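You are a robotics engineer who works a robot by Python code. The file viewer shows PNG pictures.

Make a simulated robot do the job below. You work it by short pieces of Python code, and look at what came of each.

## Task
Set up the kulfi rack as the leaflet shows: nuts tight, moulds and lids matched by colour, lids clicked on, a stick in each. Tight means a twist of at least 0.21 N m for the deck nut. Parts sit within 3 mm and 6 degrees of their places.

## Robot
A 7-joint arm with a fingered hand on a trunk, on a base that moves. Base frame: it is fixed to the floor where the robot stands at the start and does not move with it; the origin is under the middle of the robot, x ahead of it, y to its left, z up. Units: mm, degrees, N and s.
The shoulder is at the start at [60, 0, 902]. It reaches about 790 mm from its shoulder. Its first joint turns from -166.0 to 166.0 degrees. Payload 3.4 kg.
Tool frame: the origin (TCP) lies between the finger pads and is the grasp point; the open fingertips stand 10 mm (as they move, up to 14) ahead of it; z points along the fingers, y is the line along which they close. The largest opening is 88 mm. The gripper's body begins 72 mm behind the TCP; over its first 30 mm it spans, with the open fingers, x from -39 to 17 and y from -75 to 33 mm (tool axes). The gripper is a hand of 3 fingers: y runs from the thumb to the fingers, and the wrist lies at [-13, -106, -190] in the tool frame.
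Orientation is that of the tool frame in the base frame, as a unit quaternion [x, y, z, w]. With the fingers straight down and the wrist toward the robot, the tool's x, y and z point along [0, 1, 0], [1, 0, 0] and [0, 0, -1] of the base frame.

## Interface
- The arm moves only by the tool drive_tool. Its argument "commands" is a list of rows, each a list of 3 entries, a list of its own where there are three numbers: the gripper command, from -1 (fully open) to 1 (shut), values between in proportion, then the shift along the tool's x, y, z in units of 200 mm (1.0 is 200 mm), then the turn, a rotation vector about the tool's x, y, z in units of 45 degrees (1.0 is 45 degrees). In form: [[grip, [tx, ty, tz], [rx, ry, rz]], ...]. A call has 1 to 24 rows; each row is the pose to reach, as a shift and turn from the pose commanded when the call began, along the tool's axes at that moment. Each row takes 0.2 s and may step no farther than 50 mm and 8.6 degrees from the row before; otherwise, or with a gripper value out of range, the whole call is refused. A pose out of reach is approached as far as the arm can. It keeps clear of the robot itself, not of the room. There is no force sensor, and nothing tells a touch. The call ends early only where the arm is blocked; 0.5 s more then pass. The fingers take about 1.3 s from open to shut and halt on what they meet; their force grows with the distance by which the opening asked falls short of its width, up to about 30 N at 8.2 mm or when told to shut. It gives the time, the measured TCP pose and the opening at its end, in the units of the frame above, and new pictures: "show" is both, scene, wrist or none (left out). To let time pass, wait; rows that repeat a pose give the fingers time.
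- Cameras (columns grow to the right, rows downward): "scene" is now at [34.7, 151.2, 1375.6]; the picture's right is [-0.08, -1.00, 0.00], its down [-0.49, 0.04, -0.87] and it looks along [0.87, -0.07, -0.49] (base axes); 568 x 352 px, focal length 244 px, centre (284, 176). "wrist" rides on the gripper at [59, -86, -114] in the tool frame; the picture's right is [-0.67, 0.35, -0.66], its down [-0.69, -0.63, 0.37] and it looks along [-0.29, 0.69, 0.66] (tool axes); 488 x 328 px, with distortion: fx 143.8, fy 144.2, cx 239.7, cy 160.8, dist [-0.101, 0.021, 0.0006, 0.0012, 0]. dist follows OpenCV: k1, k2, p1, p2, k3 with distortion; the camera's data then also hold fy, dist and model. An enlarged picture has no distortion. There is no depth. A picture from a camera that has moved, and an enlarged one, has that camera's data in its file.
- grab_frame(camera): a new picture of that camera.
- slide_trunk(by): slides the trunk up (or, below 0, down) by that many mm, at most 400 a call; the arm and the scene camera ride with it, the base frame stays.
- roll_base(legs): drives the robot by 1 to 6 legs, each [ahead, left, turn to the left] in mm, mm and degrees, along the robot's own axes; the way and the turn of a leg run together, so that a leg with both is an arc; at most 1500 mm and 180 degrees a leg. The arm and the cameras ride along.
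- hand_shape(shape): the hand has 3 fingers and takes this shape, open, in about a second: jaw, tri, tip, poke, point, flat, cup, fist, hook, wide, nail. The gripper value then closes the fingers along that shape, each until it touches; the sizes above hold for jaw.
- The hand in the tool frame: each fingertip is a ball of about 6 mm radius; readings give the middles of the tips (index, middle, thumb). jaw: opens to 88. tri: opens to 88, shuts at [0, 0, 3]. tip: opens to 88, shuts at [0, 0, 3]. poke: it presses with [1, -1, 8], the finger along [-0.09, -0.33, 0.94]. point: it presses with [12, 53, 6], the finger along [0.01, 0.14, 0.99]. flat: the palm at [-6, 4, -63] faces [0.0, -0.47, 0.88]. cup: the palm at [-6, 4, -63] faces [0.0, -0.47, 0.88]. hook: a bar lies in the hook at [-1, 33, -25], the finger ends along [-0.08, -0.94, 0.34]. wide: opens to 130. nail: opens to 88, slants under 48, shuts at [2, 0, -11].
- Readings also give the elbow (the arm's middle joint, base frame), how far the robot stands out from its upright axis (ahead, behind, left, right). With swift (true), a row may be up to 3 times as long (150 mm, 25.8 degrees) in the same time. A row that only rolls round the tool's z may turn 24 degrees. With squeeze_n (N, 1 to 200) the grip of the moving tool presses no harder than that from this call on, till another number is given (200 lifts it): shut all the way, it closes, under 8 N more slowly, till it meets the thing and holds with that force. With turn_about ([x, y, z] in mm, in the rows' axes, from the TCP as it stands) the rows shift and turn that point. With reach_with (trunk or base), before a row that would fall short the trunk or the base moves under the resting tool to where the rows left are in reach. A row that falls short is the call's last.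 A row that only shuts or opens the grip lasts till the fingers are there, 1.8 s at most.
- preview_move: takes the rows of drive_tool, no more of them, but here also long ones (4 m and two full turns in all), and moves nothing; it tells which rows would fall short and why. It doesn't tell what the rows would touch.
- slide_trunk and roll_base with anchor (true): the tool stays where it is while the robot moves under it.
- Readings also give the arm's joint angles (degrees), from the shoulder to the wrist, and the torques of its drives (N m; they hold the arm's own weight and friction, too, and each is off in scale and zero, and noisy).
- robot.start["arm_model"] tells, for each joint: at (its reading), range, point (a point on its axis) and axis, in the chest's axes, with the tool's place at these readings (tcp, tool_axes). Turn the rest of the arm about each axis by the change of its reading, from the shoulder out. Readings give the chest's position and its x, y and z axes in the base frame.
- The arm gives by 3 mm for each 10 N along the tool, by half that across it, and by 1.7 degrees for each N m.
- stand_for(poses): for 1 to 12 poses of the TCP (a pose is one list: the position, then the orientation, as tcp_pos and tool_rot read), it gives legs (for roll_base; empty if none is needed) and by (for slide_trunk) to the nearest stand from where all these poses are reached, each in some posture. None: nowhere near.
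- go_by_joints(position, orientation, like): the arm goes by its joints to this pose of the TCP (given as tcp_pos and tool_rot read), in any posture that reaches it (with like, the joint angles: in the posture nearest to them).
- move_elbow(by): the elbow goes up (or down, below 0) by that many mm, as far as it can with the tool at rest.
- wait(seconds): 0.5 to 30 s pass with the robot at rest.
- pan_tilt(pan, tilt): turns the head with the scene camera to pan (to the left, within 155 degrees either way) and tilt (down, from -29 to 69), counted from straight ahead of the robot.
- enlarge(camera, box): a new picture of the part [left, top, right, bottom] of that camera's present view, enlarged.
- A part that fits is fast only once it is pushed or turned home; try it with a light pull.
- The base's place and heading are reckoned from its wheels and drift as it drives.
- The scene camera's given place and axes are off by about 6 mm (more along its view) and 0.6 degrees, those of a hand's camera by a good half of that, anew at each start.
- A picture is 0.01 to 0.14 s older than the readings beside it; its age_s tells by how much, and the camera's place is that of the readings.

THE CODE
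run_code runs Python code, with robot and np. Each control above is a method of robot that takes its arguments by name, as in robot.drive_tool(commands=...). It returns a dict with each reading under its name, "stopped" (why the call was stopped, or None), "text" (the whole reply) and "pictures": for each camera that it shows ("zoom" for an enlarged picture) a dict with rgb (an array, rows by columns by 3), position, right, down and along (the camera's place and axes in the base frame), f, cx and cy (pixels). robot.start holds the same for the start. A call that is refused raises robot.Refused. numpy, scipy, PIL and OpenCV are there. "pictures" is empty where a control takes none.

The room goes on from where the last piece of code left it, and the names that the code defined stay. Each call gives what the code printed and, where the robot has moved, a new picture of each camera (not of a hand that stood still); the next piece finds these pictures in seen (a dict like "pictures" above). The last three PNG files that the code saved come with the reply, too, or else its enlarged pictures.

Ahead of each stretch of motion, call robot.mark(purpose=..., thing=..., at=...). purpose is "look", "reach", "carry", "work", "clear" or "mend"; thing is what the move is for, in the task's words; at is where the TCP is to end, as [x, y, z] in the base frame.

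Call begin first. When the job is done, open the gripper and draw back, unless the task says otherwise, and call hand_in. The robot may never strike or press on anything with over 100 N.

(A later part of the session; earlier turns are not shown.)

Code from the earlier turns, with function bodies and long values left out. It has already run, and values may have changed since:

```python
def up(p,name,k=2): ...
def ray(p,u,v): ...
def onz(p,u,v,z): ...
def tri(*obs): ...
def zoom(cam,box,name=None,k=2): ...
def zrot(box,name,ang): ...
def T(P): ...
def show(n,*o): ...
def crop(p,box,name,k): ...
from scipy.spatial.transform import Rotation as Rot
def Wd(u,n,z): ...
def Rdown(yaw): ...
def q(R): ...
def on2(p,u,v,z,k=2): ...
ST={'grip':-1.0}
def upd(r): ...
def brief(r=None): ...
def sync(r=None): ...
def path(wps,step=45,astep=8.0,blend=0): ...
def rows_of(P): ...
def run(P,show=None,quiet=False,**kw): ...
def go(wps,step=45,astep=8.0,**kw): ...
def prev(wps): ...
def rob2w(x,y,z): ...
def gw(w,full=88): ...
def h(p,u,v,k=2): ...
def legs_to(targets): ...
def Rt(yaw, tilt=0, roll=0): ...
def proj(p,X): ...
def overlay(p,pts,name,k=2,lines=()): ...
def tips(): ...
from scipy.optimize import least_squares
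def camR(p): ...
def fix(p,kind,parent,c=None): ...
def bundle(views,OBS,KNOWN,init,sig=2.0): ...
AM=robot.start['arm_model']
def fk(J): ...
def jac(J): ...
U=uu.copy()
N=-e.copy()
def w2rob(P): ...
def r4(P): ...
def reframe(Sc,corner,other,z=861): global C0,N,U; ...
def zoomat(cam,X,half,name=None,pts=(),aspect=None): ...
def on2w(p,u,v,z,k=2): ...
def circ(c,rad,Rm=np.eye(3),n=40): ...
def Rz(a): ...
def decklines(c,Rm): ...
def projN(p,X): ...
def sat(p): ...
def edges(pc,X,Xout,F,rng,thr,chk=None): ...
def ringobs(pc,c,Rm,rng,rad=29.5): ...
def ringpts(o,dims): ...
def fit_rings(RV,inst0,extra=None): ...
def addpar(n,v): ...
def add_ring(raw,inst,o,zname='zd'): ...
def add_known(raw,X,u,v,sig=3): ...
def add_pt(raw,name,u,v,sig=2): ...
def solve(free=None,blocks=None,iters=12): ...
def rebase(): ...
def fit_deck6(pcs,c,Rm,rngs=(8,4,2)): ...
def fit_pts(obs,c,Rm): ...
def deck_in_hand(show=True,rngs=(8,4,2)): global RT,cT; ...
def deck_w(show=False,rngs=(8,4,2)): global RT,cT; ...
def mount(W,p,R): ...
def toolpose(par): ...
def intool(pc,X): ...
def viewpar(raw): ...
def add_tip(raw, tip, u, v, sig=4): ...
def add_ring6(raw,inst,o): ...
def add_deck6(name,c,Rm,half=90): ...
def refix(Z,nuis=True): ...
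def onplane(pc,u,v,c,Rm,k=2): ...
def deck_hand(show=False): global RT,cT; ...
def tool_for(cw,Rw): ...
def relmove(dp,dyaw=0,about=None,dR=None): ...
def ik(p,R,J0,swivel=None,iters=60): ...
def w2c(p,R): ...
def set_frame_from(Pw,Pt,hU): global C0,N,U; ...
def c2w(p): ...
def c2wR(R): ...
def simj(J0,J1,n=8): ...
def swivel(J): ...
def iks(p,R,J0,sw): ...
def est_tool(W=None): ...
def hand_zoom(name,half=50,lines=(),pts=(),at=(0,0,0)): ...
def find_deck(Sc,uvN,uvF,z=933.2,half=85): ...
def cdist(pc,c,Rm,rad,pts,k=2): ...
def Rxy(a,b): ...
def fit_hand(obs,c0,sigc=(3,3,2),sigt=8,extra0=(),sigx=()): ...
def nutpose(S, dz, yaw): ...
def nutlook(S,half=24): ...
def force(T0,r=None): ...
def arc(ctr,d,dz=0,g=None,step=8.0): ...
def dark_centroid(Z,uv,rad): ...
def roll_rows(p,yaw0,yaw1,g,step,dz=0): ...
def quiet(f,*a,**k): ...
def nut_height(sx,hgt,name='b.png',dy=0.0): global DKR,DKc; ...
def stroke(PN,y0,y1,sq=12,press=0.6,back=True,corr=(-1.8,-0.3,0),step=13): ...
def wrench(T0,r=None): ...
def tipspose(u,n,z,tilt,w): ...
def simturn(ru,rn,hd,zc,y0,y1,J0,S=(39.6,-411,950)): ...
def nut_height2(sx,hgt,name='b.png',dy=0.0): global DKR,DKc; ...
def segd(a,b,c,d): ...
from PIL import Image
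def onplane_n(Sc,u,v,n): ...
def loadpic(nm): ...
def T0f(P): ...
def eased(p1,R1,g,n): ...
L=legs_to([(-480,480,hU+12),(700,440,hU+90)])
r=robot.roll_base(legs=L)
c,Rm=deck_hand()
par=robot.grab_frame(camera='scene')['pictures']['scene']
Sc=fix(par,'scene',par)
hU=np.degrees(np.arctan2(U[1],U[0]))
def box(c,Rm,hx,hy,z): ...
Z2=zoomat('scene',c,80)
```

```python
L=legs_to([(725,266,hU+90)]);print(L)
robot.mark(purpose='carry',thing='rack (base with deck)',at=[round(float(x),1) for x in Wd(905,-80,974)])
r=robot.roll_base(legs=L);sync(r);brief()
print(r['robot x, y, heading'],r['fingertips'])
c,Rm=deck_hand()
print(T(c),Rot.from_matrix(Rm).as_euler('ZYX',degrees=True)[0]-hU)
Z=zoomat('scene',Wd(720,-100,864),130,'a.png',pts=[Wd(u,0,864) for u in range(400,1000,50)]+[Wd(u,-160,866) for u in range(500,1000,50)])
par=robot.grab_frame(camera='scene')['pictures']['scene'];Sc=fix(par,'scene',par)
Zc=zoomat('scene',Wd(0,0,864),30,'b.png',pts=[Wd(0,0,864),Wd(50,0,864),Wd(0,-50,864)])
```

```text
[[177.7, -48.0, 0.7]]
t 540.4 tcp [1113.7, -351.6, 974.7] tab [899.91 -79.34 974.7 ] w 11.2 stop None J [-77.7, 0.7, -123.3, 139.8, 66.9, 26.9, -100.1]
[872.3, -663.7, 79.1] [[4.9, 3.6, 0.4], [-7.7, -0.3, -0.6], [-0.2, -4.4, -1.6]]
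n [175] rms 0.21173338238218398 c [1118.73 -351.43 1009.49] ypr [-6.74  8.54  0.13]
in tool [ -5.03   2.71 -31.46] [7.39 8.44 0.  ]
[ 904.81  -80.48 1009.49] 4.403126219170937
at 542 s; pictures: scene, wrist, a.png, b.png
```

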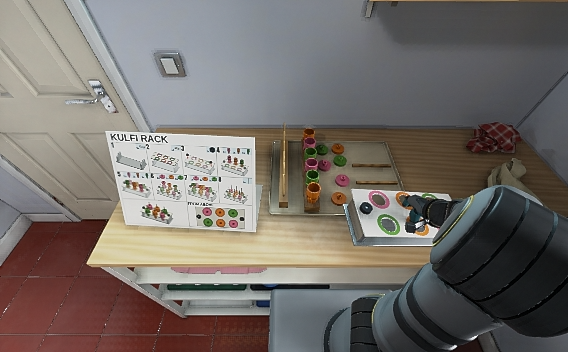

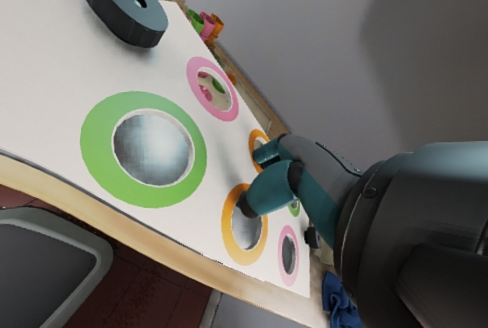

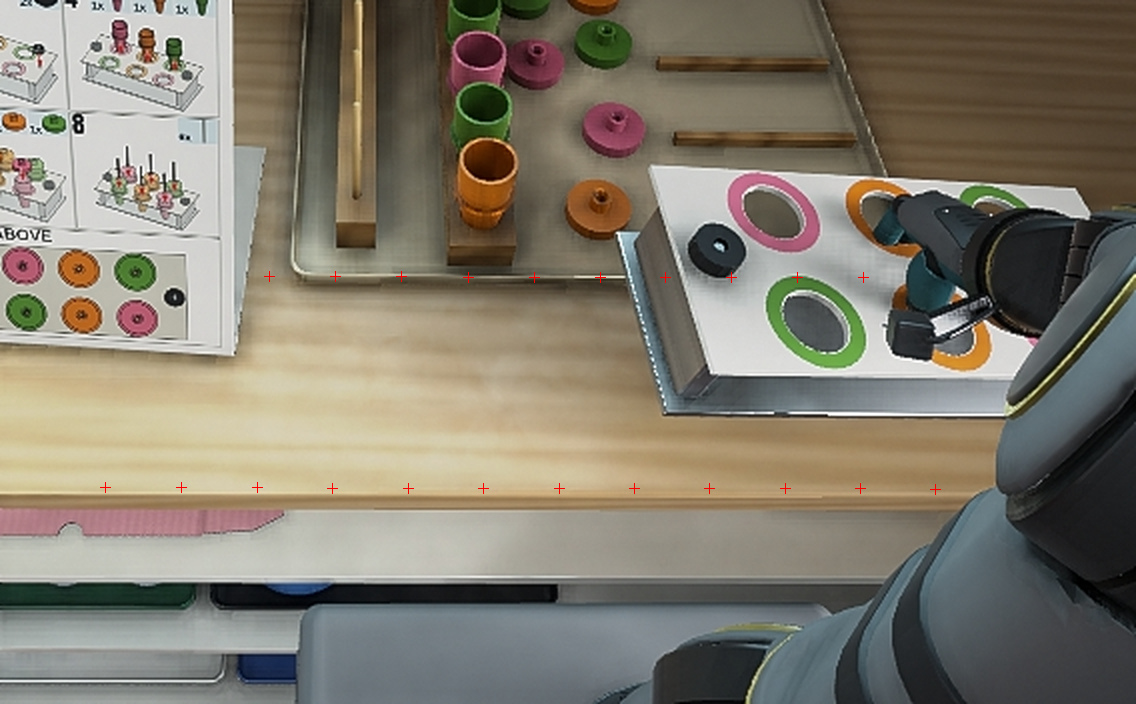

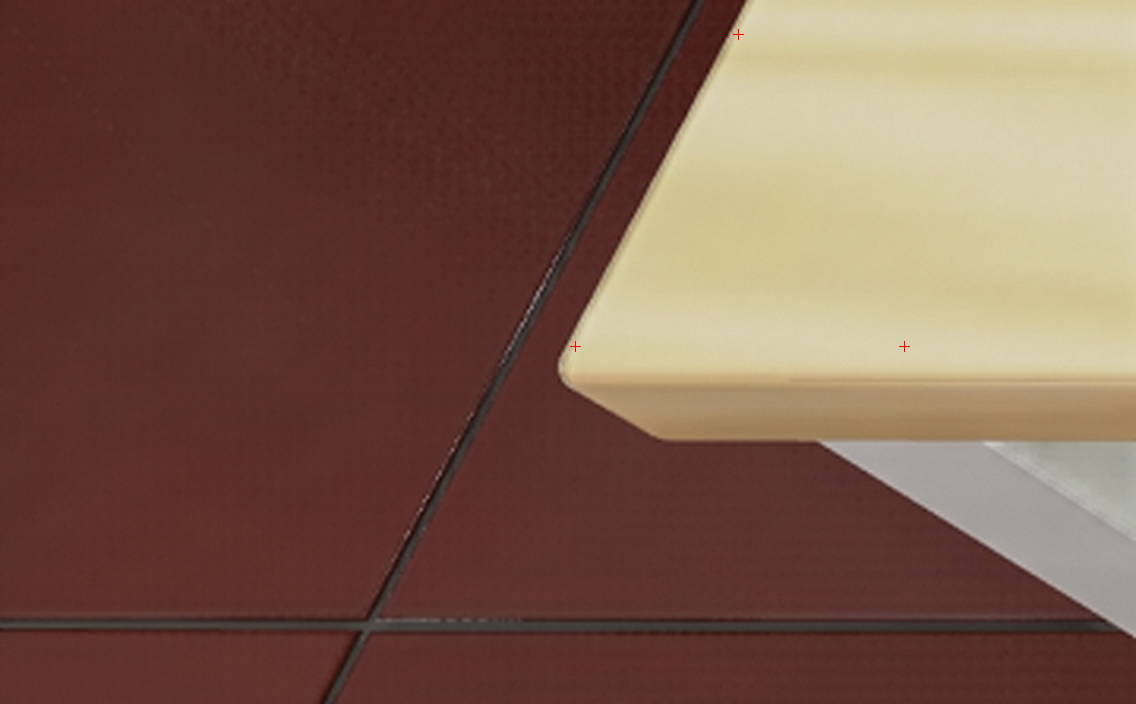

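```python
p1,R1=relmove(np.array([0,0,-46])+6*N,-4.4,about=c)
robot.mark(purpose='carry',thing='rack (base with deck)',at=[round(float(x),1) for x in p1+[0,0,-30]-9*U])
run(eased(p1,R1,1.0,8))
c,Rm=deck_hand()
print(T(c),Rot.from_matrix(Rm).as_euler('ZYX',degrees=True)-[hU,0,0]);print([T(x) for x in box(c,Rm,158,63,-69)[:4]])
Tl=np.array(ST['r']['joint torques'])
```

```text
t 544.1 tcp [1113.2, -359.4, 934.3] tab [900.92 -71.59 934.3 ] w 11.2 stop None J [-75.9, -12.5, -120.5, 143.1, 84.1, 12.4, -121.1]
["joints allow a turn about the tool's z of: [0.0, -200.0]"]
n [166] rms 0.2067275872472196 c [1118.74 -358.3   965.47] ypr [-11.32  10.01   0.11]
in tool [ -5.04   2.72 -31.33] [ 7.21  9.83 -0.01]
[906.15 -73.75 965.47] [-0.18 10.01  0.11]
[array([738.35, -11.39, 924.87]), array([1049.53,  -10.44,  869.93]), array([1049.96, -136.44,  870.16]), array([ 738.77, -137.39,  925.1 ])]
at 545 s; pictures: scene, wrist, 714_zoom.png
```

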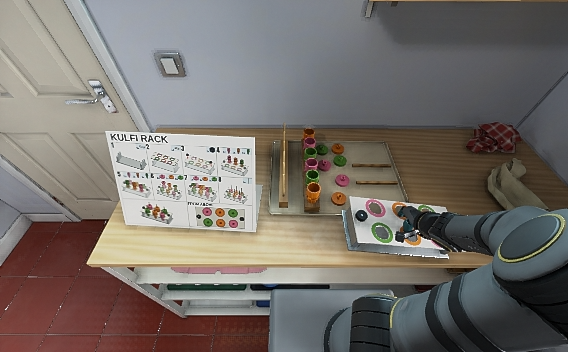

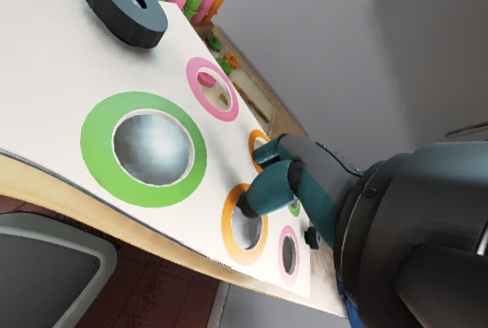

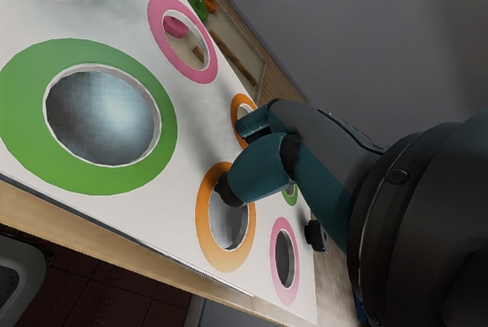

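```python
hd=ST['r']['robot x, y, heading'][2]
Rc=np.array(ST['r']['chest axes']).T;pc=np.array(ST['r']['chest position']);print(pc,T(pc))
def ikw(p,R,zs,J0=None):
    pc2=pc.copy();pc2[2]=zs
    pl=Rc.T@(p-pc2);Rl=Rc.T@R
    w=pl+Rl@np.array([-13,-106,-190.]);az=np.degrees(np.arctan2(w[1],w[0]-60))
    d=np.linalg.norm(w-[60,0,0])
    # elbow-up planar estimate of the wrist bend
    L1,L2=282.,290.
    if d>=L1+L2: return d,None
    hz=np.hypot(w[0]-60,w[1]);e=np.arctan2(w[2],hz);a=np.arccos((L2**2+d*d-L1**2)/(2*L2*d))
    f=e-a;fv=np.array([np.cos(f)*np.cos(np.radians(az)),np.cos(f)*np.sin(np.radians(az)),np.sin(f)])
    ax=Rl@np.array(AM['tool_axes'])@np.array(AM['axis'][6])
    return d,np.degrees(np.arccos(fv@ax))
print(ikw(ST['p'],ST['R'],pc[2]))
print(np.array(AM['tool_axes'])@np.array(AM['axis'][6]))
tests=[('m1',657,-205,945,50,0),('m3',657,-313,945,50,0),('m4',657,-368,945,50,0),('m4',657,-368,945,50,10),('m5',657,-422,945,50,15),('m5up',657,-422,1000,50,15),('m6',657,-476,945,0,15),('m6up',657,-476,1000,0,15),
('lid',778,-450,883,0,0),('lid',778,-450,883,0,10),('st',563,-466,995,13,12),('stup',563,-466,1040,13,12),
('pl FL',815,-36,955,50,0),('pl FL',815,-36,955,50,15),('pl FL',815,-36,955,0,0),('pl FL',815,-36,955,0,15),('pl FM',897,-36,955,0,0),('pl FM',897,-36,955,40,15),('pl BR',978,-112,955,50,0),('pl BR',978,-112,955,0,0)]
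for zs in (1080,1020,960):
    print(zs)
    for nm,u,n,z,yw,tl in tests:
        d,b=ikw(Wd(u,n,z),Rt(hd+yw,tl),zs);print('  ',nm,yw,tl,round(d),None if b is None else round(b),end=';')
    print()
```

```text
[ 871.9 -661.5 1119.3] [ 722.56  271.44 1119.3 ]
(np.float64(250.45355345225272), np.float64(21.981960638430127))
[-0.   0.6  0.8]
1080
   m1 50 0 364 38;   m3 50 0 471 47;   m4 50 0 525 55;   m4 50 10 505 49;   m5 50 15 550 55;   m5up 50 15 555 60;   m6 0 15 539 21;   m6up 0 15 544 29;   lid 0 0 560 41;   lid 0 10 529 19;   st 13 12 559 37;   stup 13 12 567 46;   pl FL 50 0 271 57;   pl FL 50 15 272 67;   pl FL 0 0 188 24;   pl FL 0 15 147 37;   pl FM 0 0 244 34;   pl FM 40 15 317 70;   pl BR 50 0 441 73;   pl BR 0 0 352 37;
1020
   m1 50 0 377 45;   m3 50 0 481 54;   m4 50 0 535 62;   m4 50 10 513 55;   m5 50 15 556 61;   m5up 50 15 566 68;   m6 0 15 545 29;   m6up 0 15 555 39;   lid 0 0 562 48;   lid 0 10 530 25;   st 13 12 570 50;   stup 13 12 583 None;   pl FL 50 0 291 67;   pl FL 50 15 285 75;   pl FL 0 0 217 35;   pl FL 0 15 170 38;   pl FM 0 0 267 43;   pl FM 40 15 328 77;   pl BR 50 0 453 81;   pl BR 0 0 368 44;
960
   m1 50 0 400 54;   m3 50 0 499 62;   m4 50 0 551 71;   m4 50 10 527 62;   m5 50 15 568 69;   m5up 50 15 584 None;   m6 0 15 557 40;   m6up 0 15 573 None;   lid 0 0 571 62;   lid 0 10 537 34;   st 13 12 588 None;   stup 13 12 604 None;   pl FL 50 0 322 77;   pl FL 50 15 310 84;   pl FL 0 0 256 47;   pl FL 0 15 208 45;   pl FM 0 0 299 53;   pl FM 40 15 350 84;   pl BR 50 0 473 89;   pl BR 0 0 392 53;
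at 545 s; pictures: none, as the robot has not moved
```

```python
robot.mark(purpose='carry',thing='rack (base with deck)',at=[round(float(x),1) for x in ST['p']+[0,0,-34]])
r=robot.slide_trunk(by=-34);sync(r);brief();print(r['fingertips'],force(Tl))
pe,Re=est_tool()
cw=c.copy();cw[2]=932.5;cw-=3*U
best=None
cT=Re.T@(cw-pe);RT=Re.T@Rz(hU)
c,Rm=deck_hand('d.png')
print(T(c),Rot.from_matrix(Rm).as_euler('ZYX',degrees=True)-[hU,0,0])
```

```text
t 546.1 tcp [1114.6, -358.5, 900.3] tab [902.12 -72.75 900.3 ] w 10.8 stop None J [-73.1, -14.6, -117.5, 142.9, 83.8, 10.5, -121.9]
[[4.9, 3.6, 0.4], [-7.7, -0.3, -0.6], [-0.2, -4.4, -1.6]] [ 0.45  0.75 -2.1 ]
n [177] rms 0.20568497756393608 c [1118.55 -357.1   933.62] ypr [-11.17   0.19  -0.02]
in tool [ -4.2    2.55 -32.7 ] [ 7.36  0.21 -0.15]
[905.73 -74.89 933.62] [-0.03  0.19 -0.02]
at 546 s; pictures: scene, wrist, d.png
```

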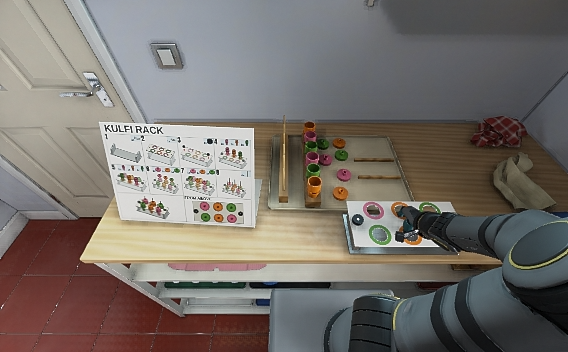

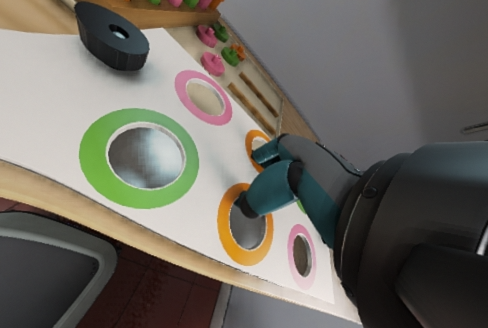

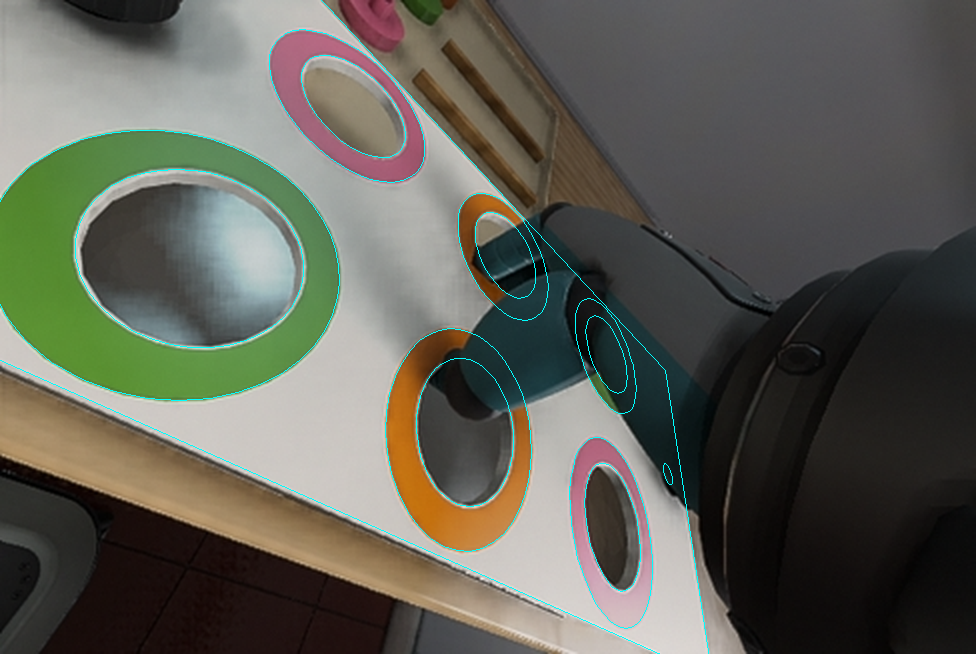

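```python
DKc=np.r_[c[:2],933.2];DKR=Rz(Rot.from_matrix(Rm).as_euler('ZYX',degrees=True)[0])
dyaw=Rot.from_matrix(Rm).as_euler('ZYX',degrees=True)[0]
Rg=Rdown(dyaw+90);pg=c-Rg@np.array([-1.5,0,-24.])
robot.mark(purpose='clear',thing='rack (base with deck)',at=[round(float(x),1) for x in pg+[0,0,60]])
run([(ST['cp'],ST['cR'],gw(28))],quiet=True);print(ST['r']['fingertips'],ST['r']['tcp_pos'])
go([(pg,Rg,gw(42),5),(pg+[0,0,14],Rg,gw(46),8),(pg+[0,0,48],Rg,gw(46),17)],astep=3.8)
print(ST['r']['fingertips'])
pe,Re=est_tool();cT=Re.T@(DKc-pe);RT=Re.T@DKR
c,Rm=deck_hand('d.png');print(T(c),Rot.from_matrix(Rm).as_euler('ZYX',degrees=True)-[hU,0,0])
```

```text
[[5.0, 19.9, 2.9], [-9.3, 20.8, 2.9], [-0.4, -20.9, 1.5]] [1111.3, -357.6, 897.2]
t 550.2 tcp [1113.7, -354.8, 954.5] tab [900.53 -76.2  954.5 ] w 44.7 stop None J [-76.5, 3.5, -123.7, 138.4, 64.3, 32.2, -99.2]
["joints allow a turn about the tool's z of: [250.0, -190.0]"]
[[4.8, 28.5, 3.1], [-8.8, 29.1, 2.9], [-0.2, -29.7, 2.1]]
n [232] rms 0.15953311068311618 c [1117.3  -356.21  931.81] ypr [-11.1    0.13  -0.06]
in tool [-4.81 -1.69 21.83] [ 0.11  0.1  -0.32]
[904.33 -75.52 931.81] [ 0.04  0.13 -0.06]
at 550 s; pictures: scene, wrist, d.png
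```

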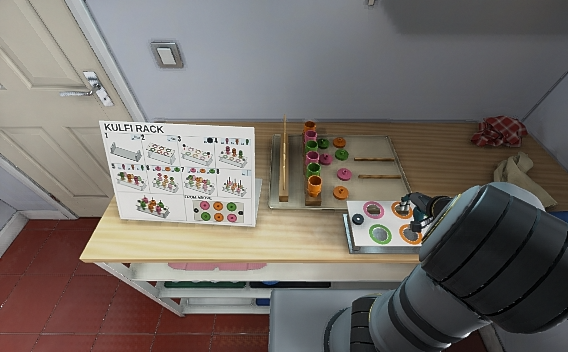

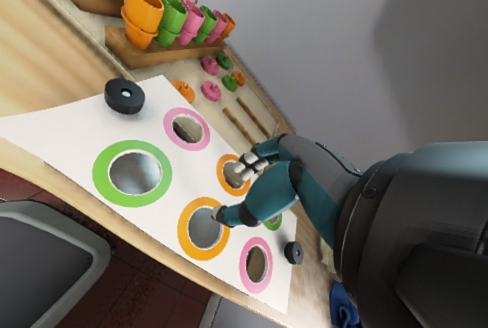

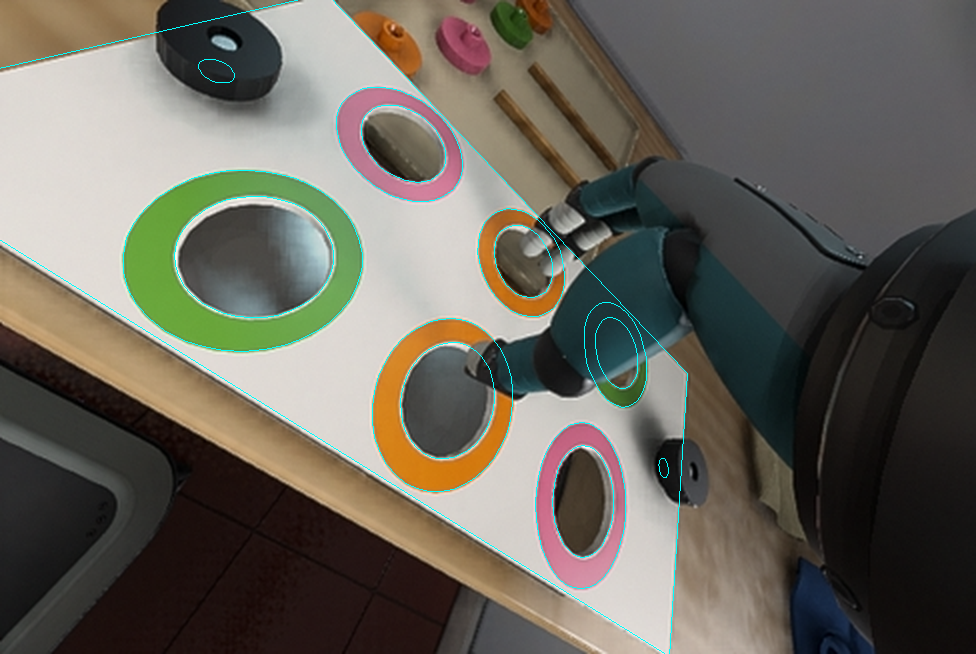

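```python
DKc=c.copy();DKR=Rz(Rot.from_matrix(Rm).as_euler('ZYX',degrees=True)[0])
XN=DKc+DKR@np.array([137.3,0,18.1])
yv=hd+42;Rn=Rdown(yv);PN=XN-[0,0,4.2]+Rn[:,0]*1.3
robot.mark(purpose='reach',thing='deck nut',at=[round(float(x),1) for x in PN])
mid=(ST['cp']+PN)/2;mid[2]=978
go([(mid,Rdown(hd+21),gw(46)),(PN+[0,0,24],Rn,gw(46))])
pe,Re=est_tool();cT=Re.T@(DKc-pe);RT=Re.T@DKR
c,Rm=deck_hand();XN2=c+Rm@np.array([137.3,0,18.1]);print(XN,XN2,ST['cp']-pe)
Zh=zoomat('wrist',XN,60);overlay(Zh,tips()+[XN2],'a.png',lines=[circ(XN2,15),circ(XN2,4.4)]);print(intool(Zh,XN2))
```

```text
t 551.8 tcp [1249.2, -381.9, 968.0] tab [1038.71  -75.8   968.  ] w 44.7 stop None J [-81.7, -44.3, -127.6, 88.2, 3.4, 65.7, -97.4]
["joints allow a turn about the tool's z of: [80.0, -100.0]"]
n [264] rms 0.17451946672845275 c [1118.99 -357.15  932.96] ypr [-11.24  -0.19   0.11]
in tool [98.43 87.89 33.98] [-42.34  -0.33   0.29]
[1252.03 -382.64  949.91] [1253.59 -383.94  951.52] [ 1.93 -1.62  2.4 ]
[-2.91 -4.59 15.09]
at 552 s; pictures: scene, wrist, a.png
```

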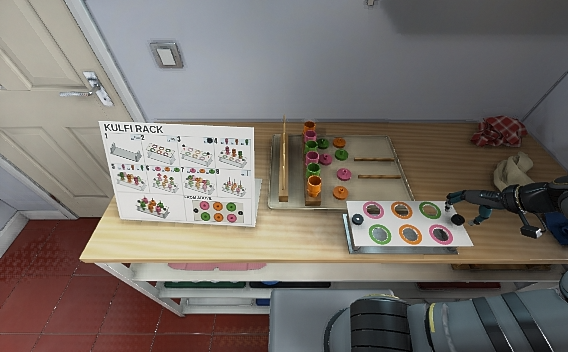

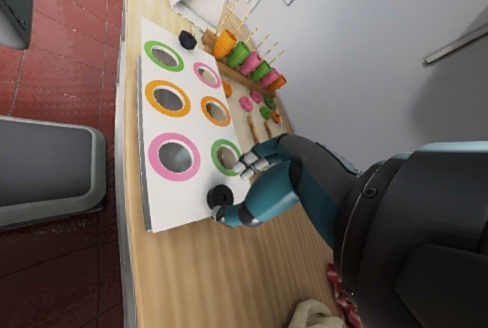

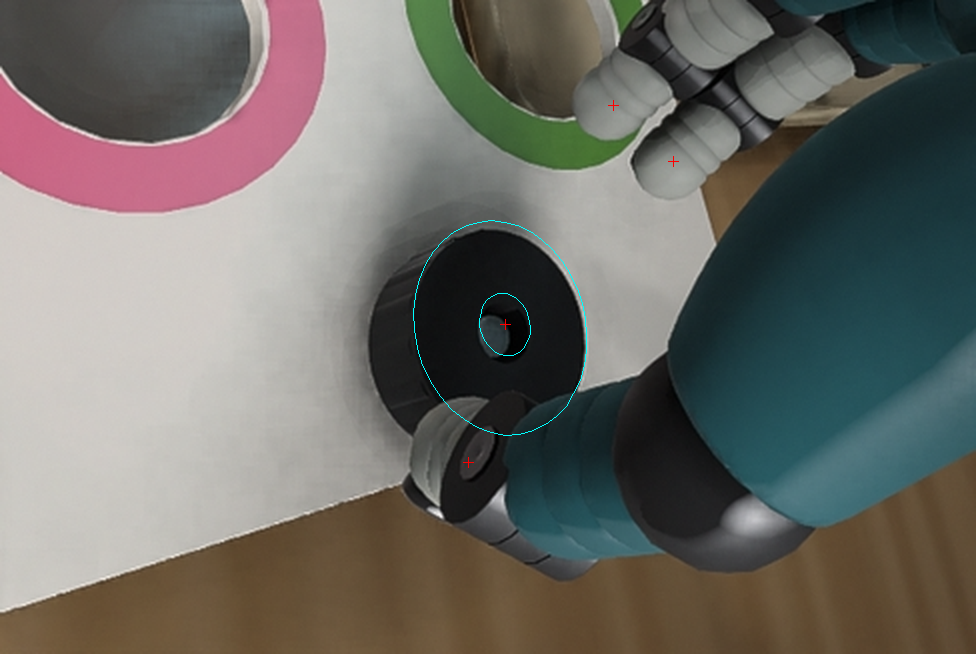

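```python
X=on2w(Zh,503,331,XN2[2]-0.3);nt=intool(Zh,X);print(nt)
d=ST['cR']@(nt-np.array([-1.3,0,-4.0]))
PN=ST['cp']+d
go([(PN+[0,0,9],Rn,gw(46),12),(PN,Rn,gw(46),9)],quiet=True)
Zh=zoomat('wrist',X,50);overlay(Zh,tips(),'a.png',lines=[circ(X,15),circ(X,4.4)]);print(intool(Zh,X))
```

```text
[-3.2  -5.5  15.39]
[-1.74 -1.02 -3.22]
at 553 s; pictures: scene, wrist, a.png
```

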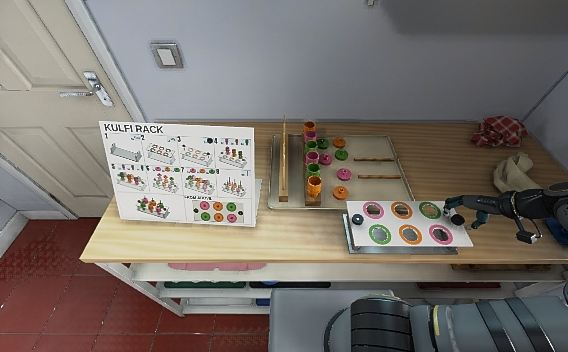

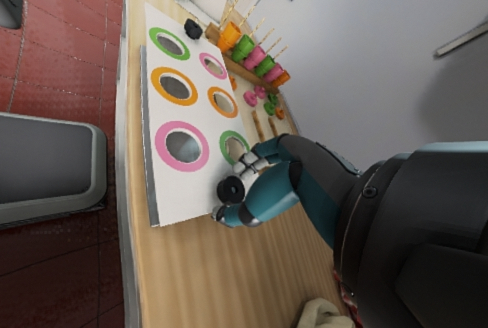

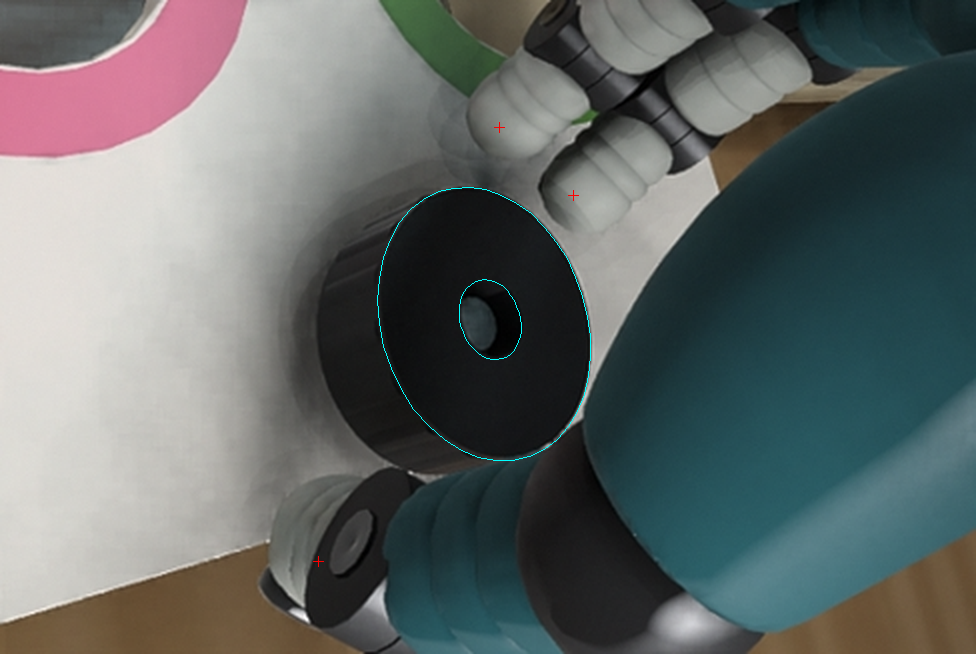

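```python
PN=PN+Rn@np.array([-0.3,-0.8,0.7])
robot.mark(purpose='work',thing='deck nut',at=[round(float(x),1) for x in PN])
Zb4=zoomat('scene',X,16,'a.png')
T0=np.array(ST['r']['joint torques'])
r=go([(PN,Rn,gw(44)),(PN,Rn,1.0)],squeeze_n=200,quiet=True);print(r['grip_width'],r['fingertips'],wrench(T0))
for d in (10,6,5,5,5):
    yv-=d
    r=go([(PN,Rdown(yv),1.0)],astep=5.1,quiet=True);err=Rot.from_matrix(ST['cR'].T@ST['R']).as_rotvec(degrees=True)
    w=wrench(T0);print(yv,r['grip_width'],r['fingertips'],r['joint torques'][4:],w,err[2])
    if w[5]<-.37 or abs(r['fingertips'][2][0])>3.6 or r['grip_width']<15: break
Tt=np.array(r['joint torques']);e0=err[2]
robot.mark(purpose='clear',thing='deck nut',at=[round(float(x),1) for x in PN+[0,0,40]])
r=go([(None,None,gw(52))],quiet=True);err=Rot.from_matrix(ST['cR'].T@ST['R']).as_rotvec(degrees=True)
print(r['joint torques'],'released twist',wrench(Tt),err[2]-e0)
Zb5=zoomat('scene',X,16,'b.png')
```

```text
21.7 [[5.5, 15.7, 3.1], [-8.4, 17.8, 3.6], [-1.1, -16.0, 1.8]] [ 1.33 -2.22  0.87  0.04 -0.03  0.03]
111.1 18.1 [[7.8, 14.3, 3.1], [-9.8, 17.6, 4.2], [-4.4, -15.7, 1.6]] [0.22, -0.97, 0.03] [ 3.11 -3.47 -0.76  0.05  0.02 -0.13] -0.1041164468552917
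[-0.42, 9.36, 4.19, -3.99, 0.19, 0.05, 0.03] released twist [-2.81  3.51  0.21 -0.01 -0.03  0.14] 0.22533674514065788
at 557 s; pictures: scene, wrist, a.png, b.png
```

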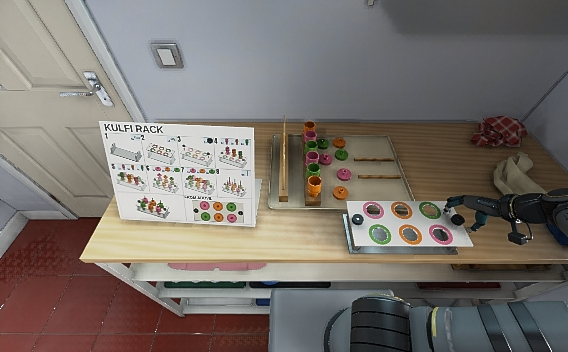

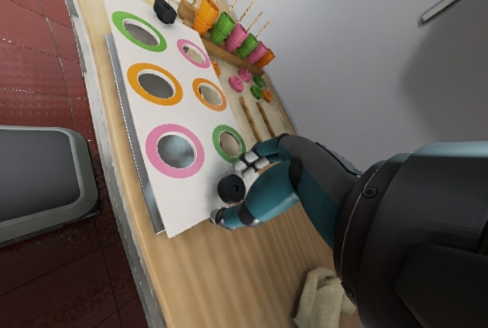

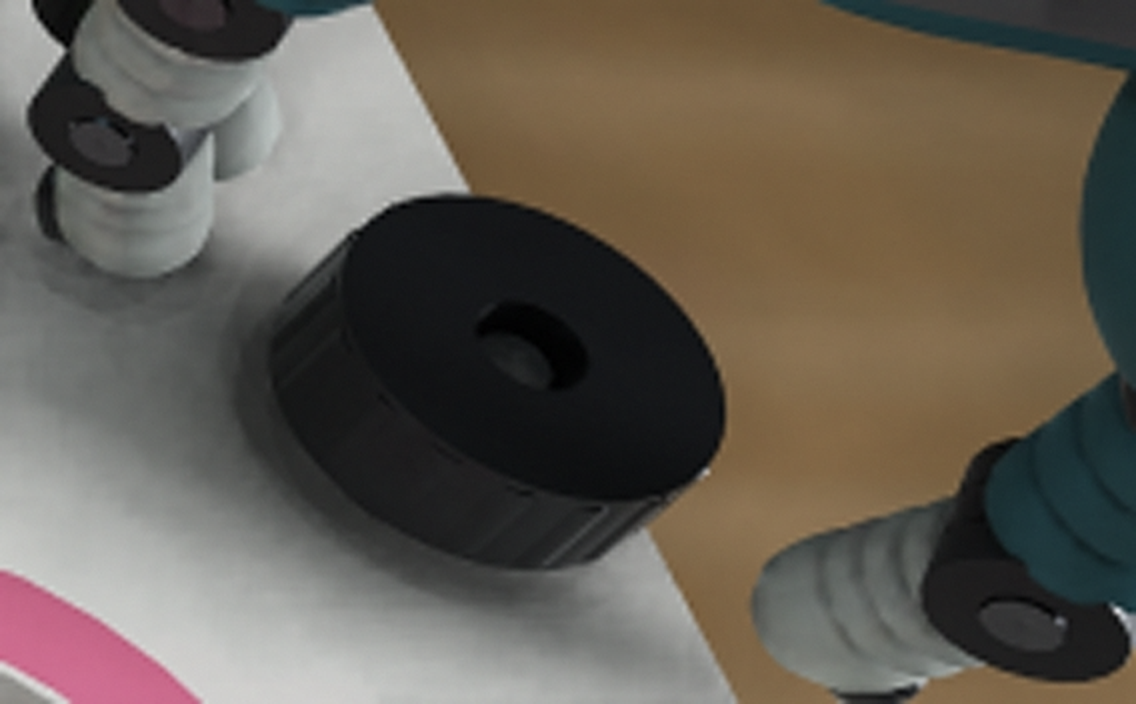

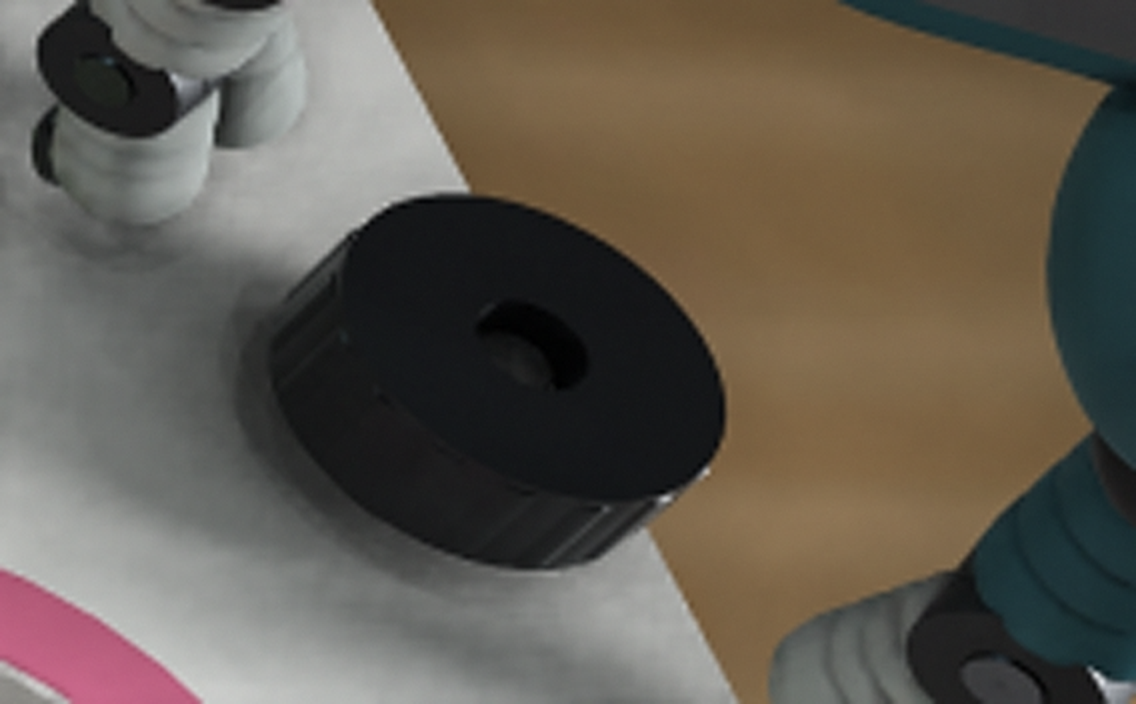

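```python
Zh=zoomat('wrist',X,50);print(intool(Zh,X));overlay(Zh,tips(),'c.png',lines=[circ(X,15),circ(X,4.4)])
robot.mark(purpose='work',thing='deck nut',at=[round(float(x),1) for x in PN])
T0=np.array(ST['r']['joint torques']);e00=Rot.from_matrix(ST['cR'].T@ST['R']).as_rotvec(degrees=True)[2]
r=go([(None,None,1.0)],squeeze_n=24,quiet=True);print(r['grip_width'],r['fingertips'],wrench(T0),e00)
for d in (8,4,4,4):
    yv-=d
    r=go([(PN,Rdown(yv),1.0)],astep=4.1,quiet=True);err=Rot.from_matrix(ST['cR'].T@ST['R']).as_rotvec(degrees=True)
    w=wrench(T0);print(yv,r['grip_width'],r['fingertips'],r['joint torques'],w,err[2],ST['p']-PN)
    if w[5]<-.32 or abs(r['fingertips'][2][0])>6.0 or r['grip_width']<14.5 or np.hypot(w[0],w[1])>9: break
Tt=np.array(r['joint torques']);e0=err[2]
Zb5=zoomat('scene',X,16,'b.png')
```

```text
[-2.61  1.47 -5.03]
17.4 [[8.9, 14.4, 3.3], [-9.2, 16.8, 4.3], [0.1, -18.0, 1.5]] [-0.46 -1.16  0.7  -0.01 -0.01  0.  ] 0.12122029828536618
103.1 17.3 [[6.7, 13.7, 3.0], [-11.3, 17.5, 5.0], [-4.1, -17.5, 1.5]] [0.78, 9.43, 3.26, -5.67, -0.02, -0.99, 0.1] [ 0.9  -4.16 -1.09  0.   -0.01 -0.26] -0.6810955092243168 [-6.26  0.77 -2.23]
99.1 13.3 [[1.3, 3.2, -0.4], [-9.9, 6.8, 0.7], [9.1, 2.3, -3.6]] [0.34, 8.78, 3.05, -4.94, -0.2, -0.08, 0.02] [-1.69 -1.82 -0.56  0.04  0.02 -0.03] -0.30361491069758667 [-4.86  2.17 -2.63]
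at 561 s; pictures: scene, wrist, c.png, b.png
```

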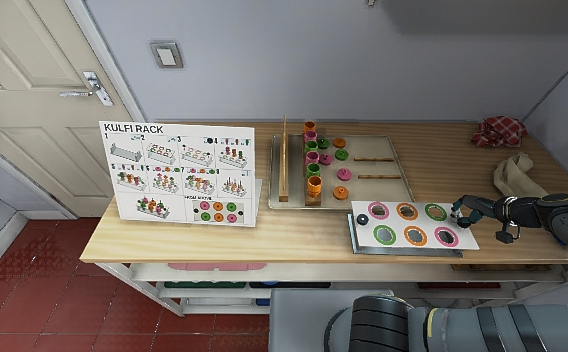

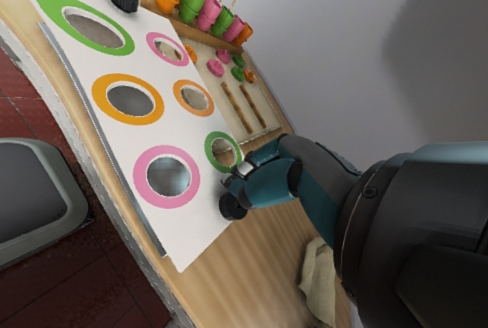

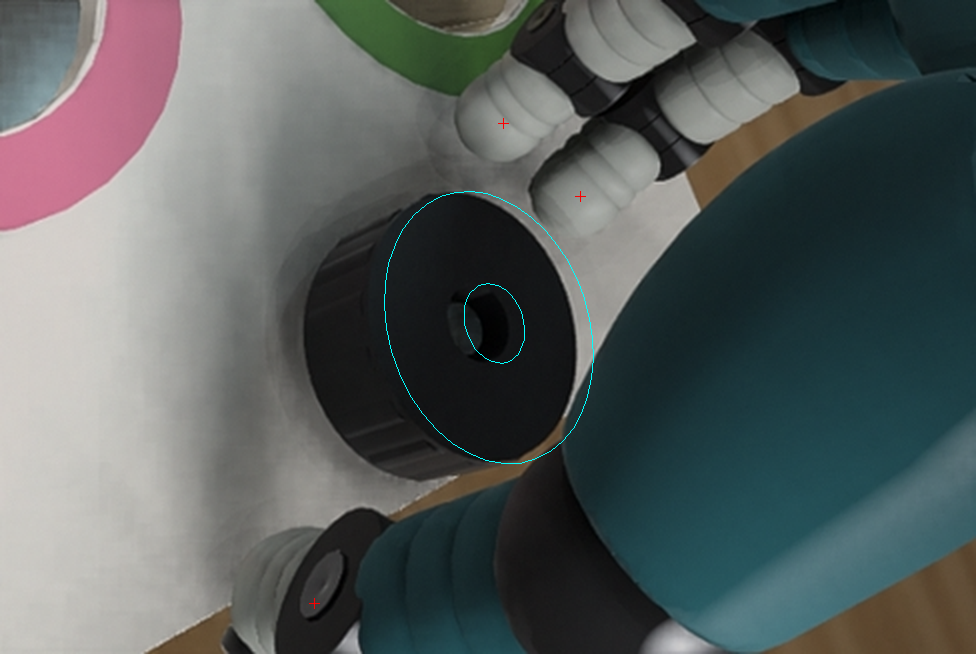

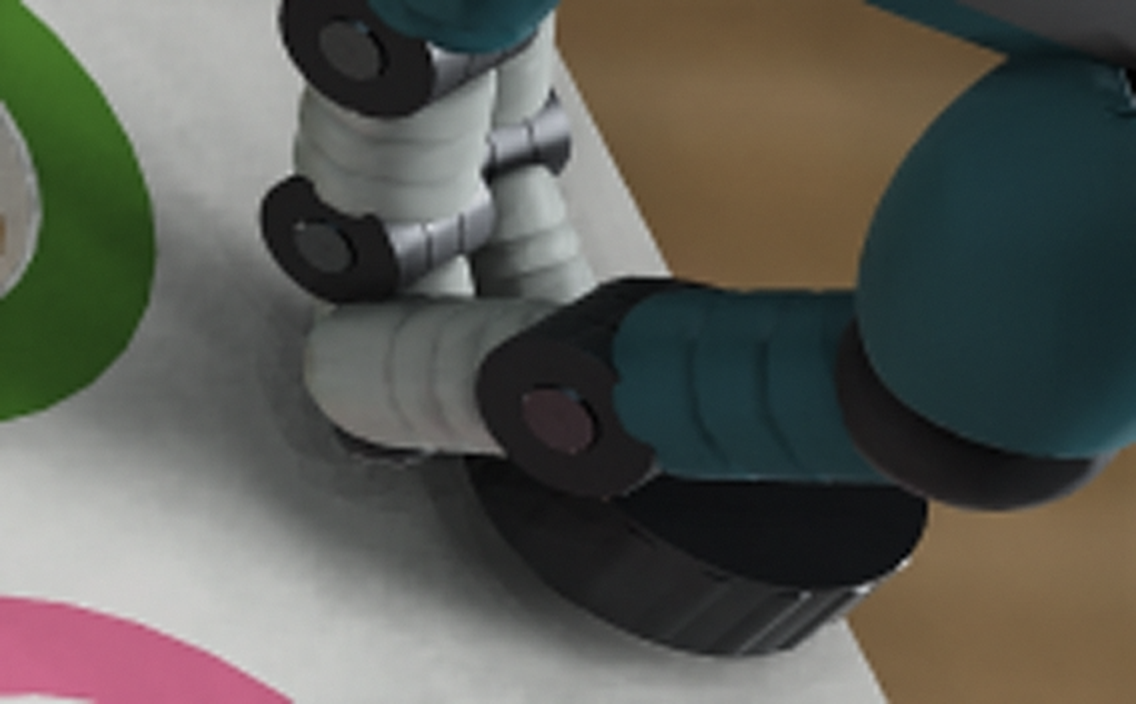

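```python
ns=[-205,-260,-313,-368,-422,-476]
MO=[Wd(657,n,961) for n in ns]
Za=zoomat('scene',Wd(690,-330,930),55);overlay(Za,MO,'a.png',lines=[circ(m,21.5) for m in MO])
Zb=zoomat('wrist',Wd(660,-330,930),50);overlay(Zb,MO,'b.png',lines=[circ(m,21.5) for m in MO])
Zc=zoomat('scene',Wd(657,-205,925),18,'c.png')
```

```text
at 561 s; pictures: a.png, b.png, c.png
```

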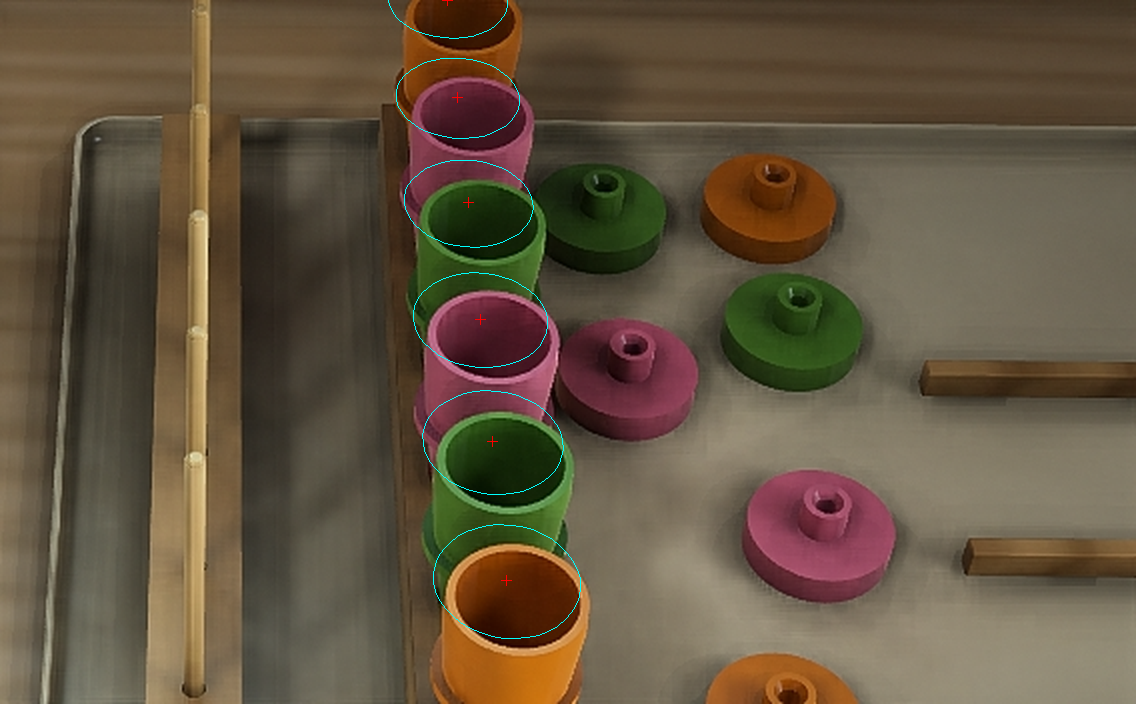

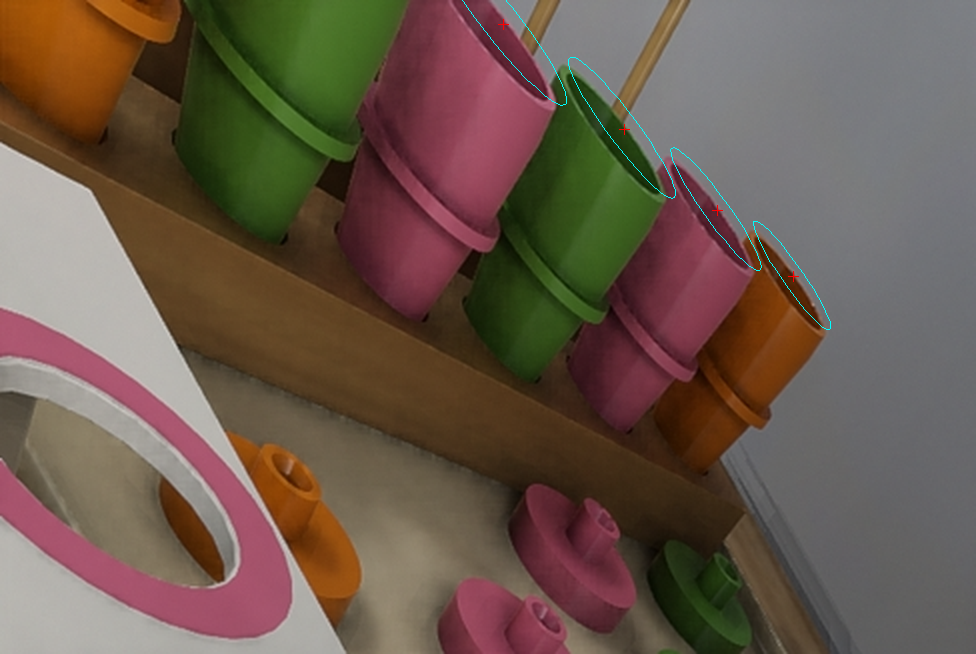

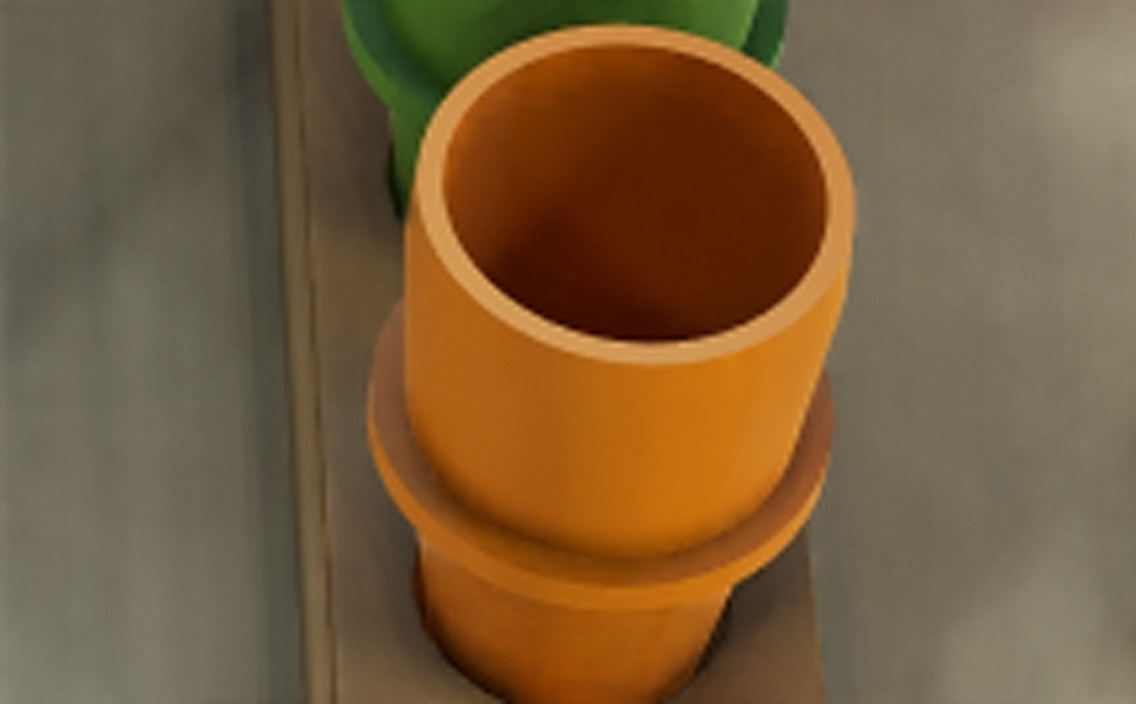

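```python
from scipy.optimize import minimize
from scipy.ndimage import gaussian_filter,map_coordinates
def gradimg(Z,s=1.0):
    key='G%.1f'%s
    if key not in Z:
        I=np.sqrt(Z['rgb'].astype(float)/255+.01)*255
        Z[key]=(np.stack([gaussian_filter(I[...,k],s,order=(0,1)) for k in range(3)]),np.stack([gaussian_filter(I[...,k],s,order=(1,0)) for k in range(3)]))
    return Z[key]
def curve_score(Z,X,s=1.0,cap=12):
    a=projN(Z,X);t=np.gradient(a,axis=0);n=np.column_stack([t[:,1],-t[:,0]]);n/=np.linalg.norm(n,axis=1)[:,None]+1e-9
    Gx,Gy=gradimg(Z,s);co=[a[:,1],a[:,0]]
    g=np.sqrt(sum((map_coordinates(Gx[k],co,order=1)*n[:,0]+map_coordinates(Gy[k],co,order=1)*n[:,1])**2 for k in range(3)))
    return np.sum(np.tanh(g*s/cap))
def ring(c,Rm,rad,dz,Z=None,arcs=None,n=48):
    """circle of a turned part; arcs=(a0,a1) degrees, 0 = the side toward the camera"""
    c=np.array(c)+Rm[:,2]*dz
    if arcs is None: an=np.linspace(0,2*np.pi,n,endpoint=False)
    else:
        v=Rm.T@(Z['position']-c);an=np.arctan2(v[1],v[0])+np.radians(np.linspace(arcs[0],arcs[1],max(6,int(n*(arcs[1]-arcs[0])/360))))
    return c+rad*(np.outer(np.cos(an),Rm[:,0])+np.outer(np.sin(an),Rm[:,1]))
def fit_rings(Zs,c0,model,free=(1,1,0),rng=8,Rm=np.eye(3),step=1.0,tilt=False):
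    c0=np.array(c0,float)
    def sc(c,Rr,s): return sum(curve_score(Z,ring(c,Rr,r_,dz,Z,ar),s) for Z in Zs for r_,dz,ar in model)
    g=np.arange(-rng,rng+.01,step);best=(-1,None)
    for dx in g:
        for dy in g:
            v=sc(c0+[dx,dy,0],Rm,1.6)
            if v>best[0]: best=(v,c0+[dx,dy,0])
    c1=best[1];idx=[i for i in range(3) if free[i]]
    def unpack(x):
        d=np.zeros(3);d[idx]=x[:len(idx)];return c1+d,(Rm@Rxy(*x[-2:]) if tilt else Rm)
    n=len(idx)+2*tilt;x=np.zeros(n)
    for s in (1.6,1.0):
        x=minimize(lambda x:-sc(*unpack(x),s),x,method='Nelder-Mead',options=dict(initial_simplex=np.vstack([x,x+np.eye(n)*.5]),xatol=.02,fatol=1e-3)).x
    c,Rr=unpack(x);npt=sum(len(ring(c,Rr,r_,dz,Z,ar)) for Z in Zs for r_,dz,ar in model)
    return c,Rr,sc(c,Rr,1.0)/npt
def ringlines(Z,c,model,Rm=np.eye(3)): return [list(ring(c,Rm,r_,dz,Z,ar))+([] if ar else [ring(c,Rm,r_,dz,Z,ar)[0]]) for r_,dz,ar in model]
# sizes from the close picture
def fitc(Z,pts,z,c0,r0):
    P=np.array([on2w(Z,u,v,z) for u,v in pts]);s=least_squares(lambda x:np.hypot(P[:,0]-x[0],P[:,1]-x[1])-x[2],[c0[0],c0[1],r0]);return s.x,np.abs(s.fun).max()
for z in (959,961):
    a,e=fitc(Zc,[(416,190),(856,210),(620,24),(655,364)],z,MO[0],21);b,e2=fitc(Zc,[(443,185),(827,205),(630,44),(650,342)],z,MO[0],18);print(z,T(np.r_[a[:2],z]),a[2],e,b[2],e2)
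for z in (922,925,928):
    a,e=fitc(Zc,[(368,410),(833,415),(610,584),(420,516),(780,535)],z,MO[0],24);print(z,T(np.r_[a[:2],z]),a[2],e)
```

```text
959 [ 660.08 -199.61  959.  ] 20.928565883130922 0.07656176238872092 18.307755302235066 0.009800797579767817
961 [ 659.74 -198.    961.  ] 20.855531983350513 0.0762945891859772 18.243867180520052 0.009766595980210013
922 [ 660.46 -202.93  922.  ] 23.33266033295514 0.4628736738698862
925 [ 659.98 -200.65  925.  ] 23.217932079103672 0.46059757856651373
928 [ 659.51 -198.36  928.  ] 23.10320363676694 0.45832167291826664
at 561 s; pictures: none, as the robot has not moved
```

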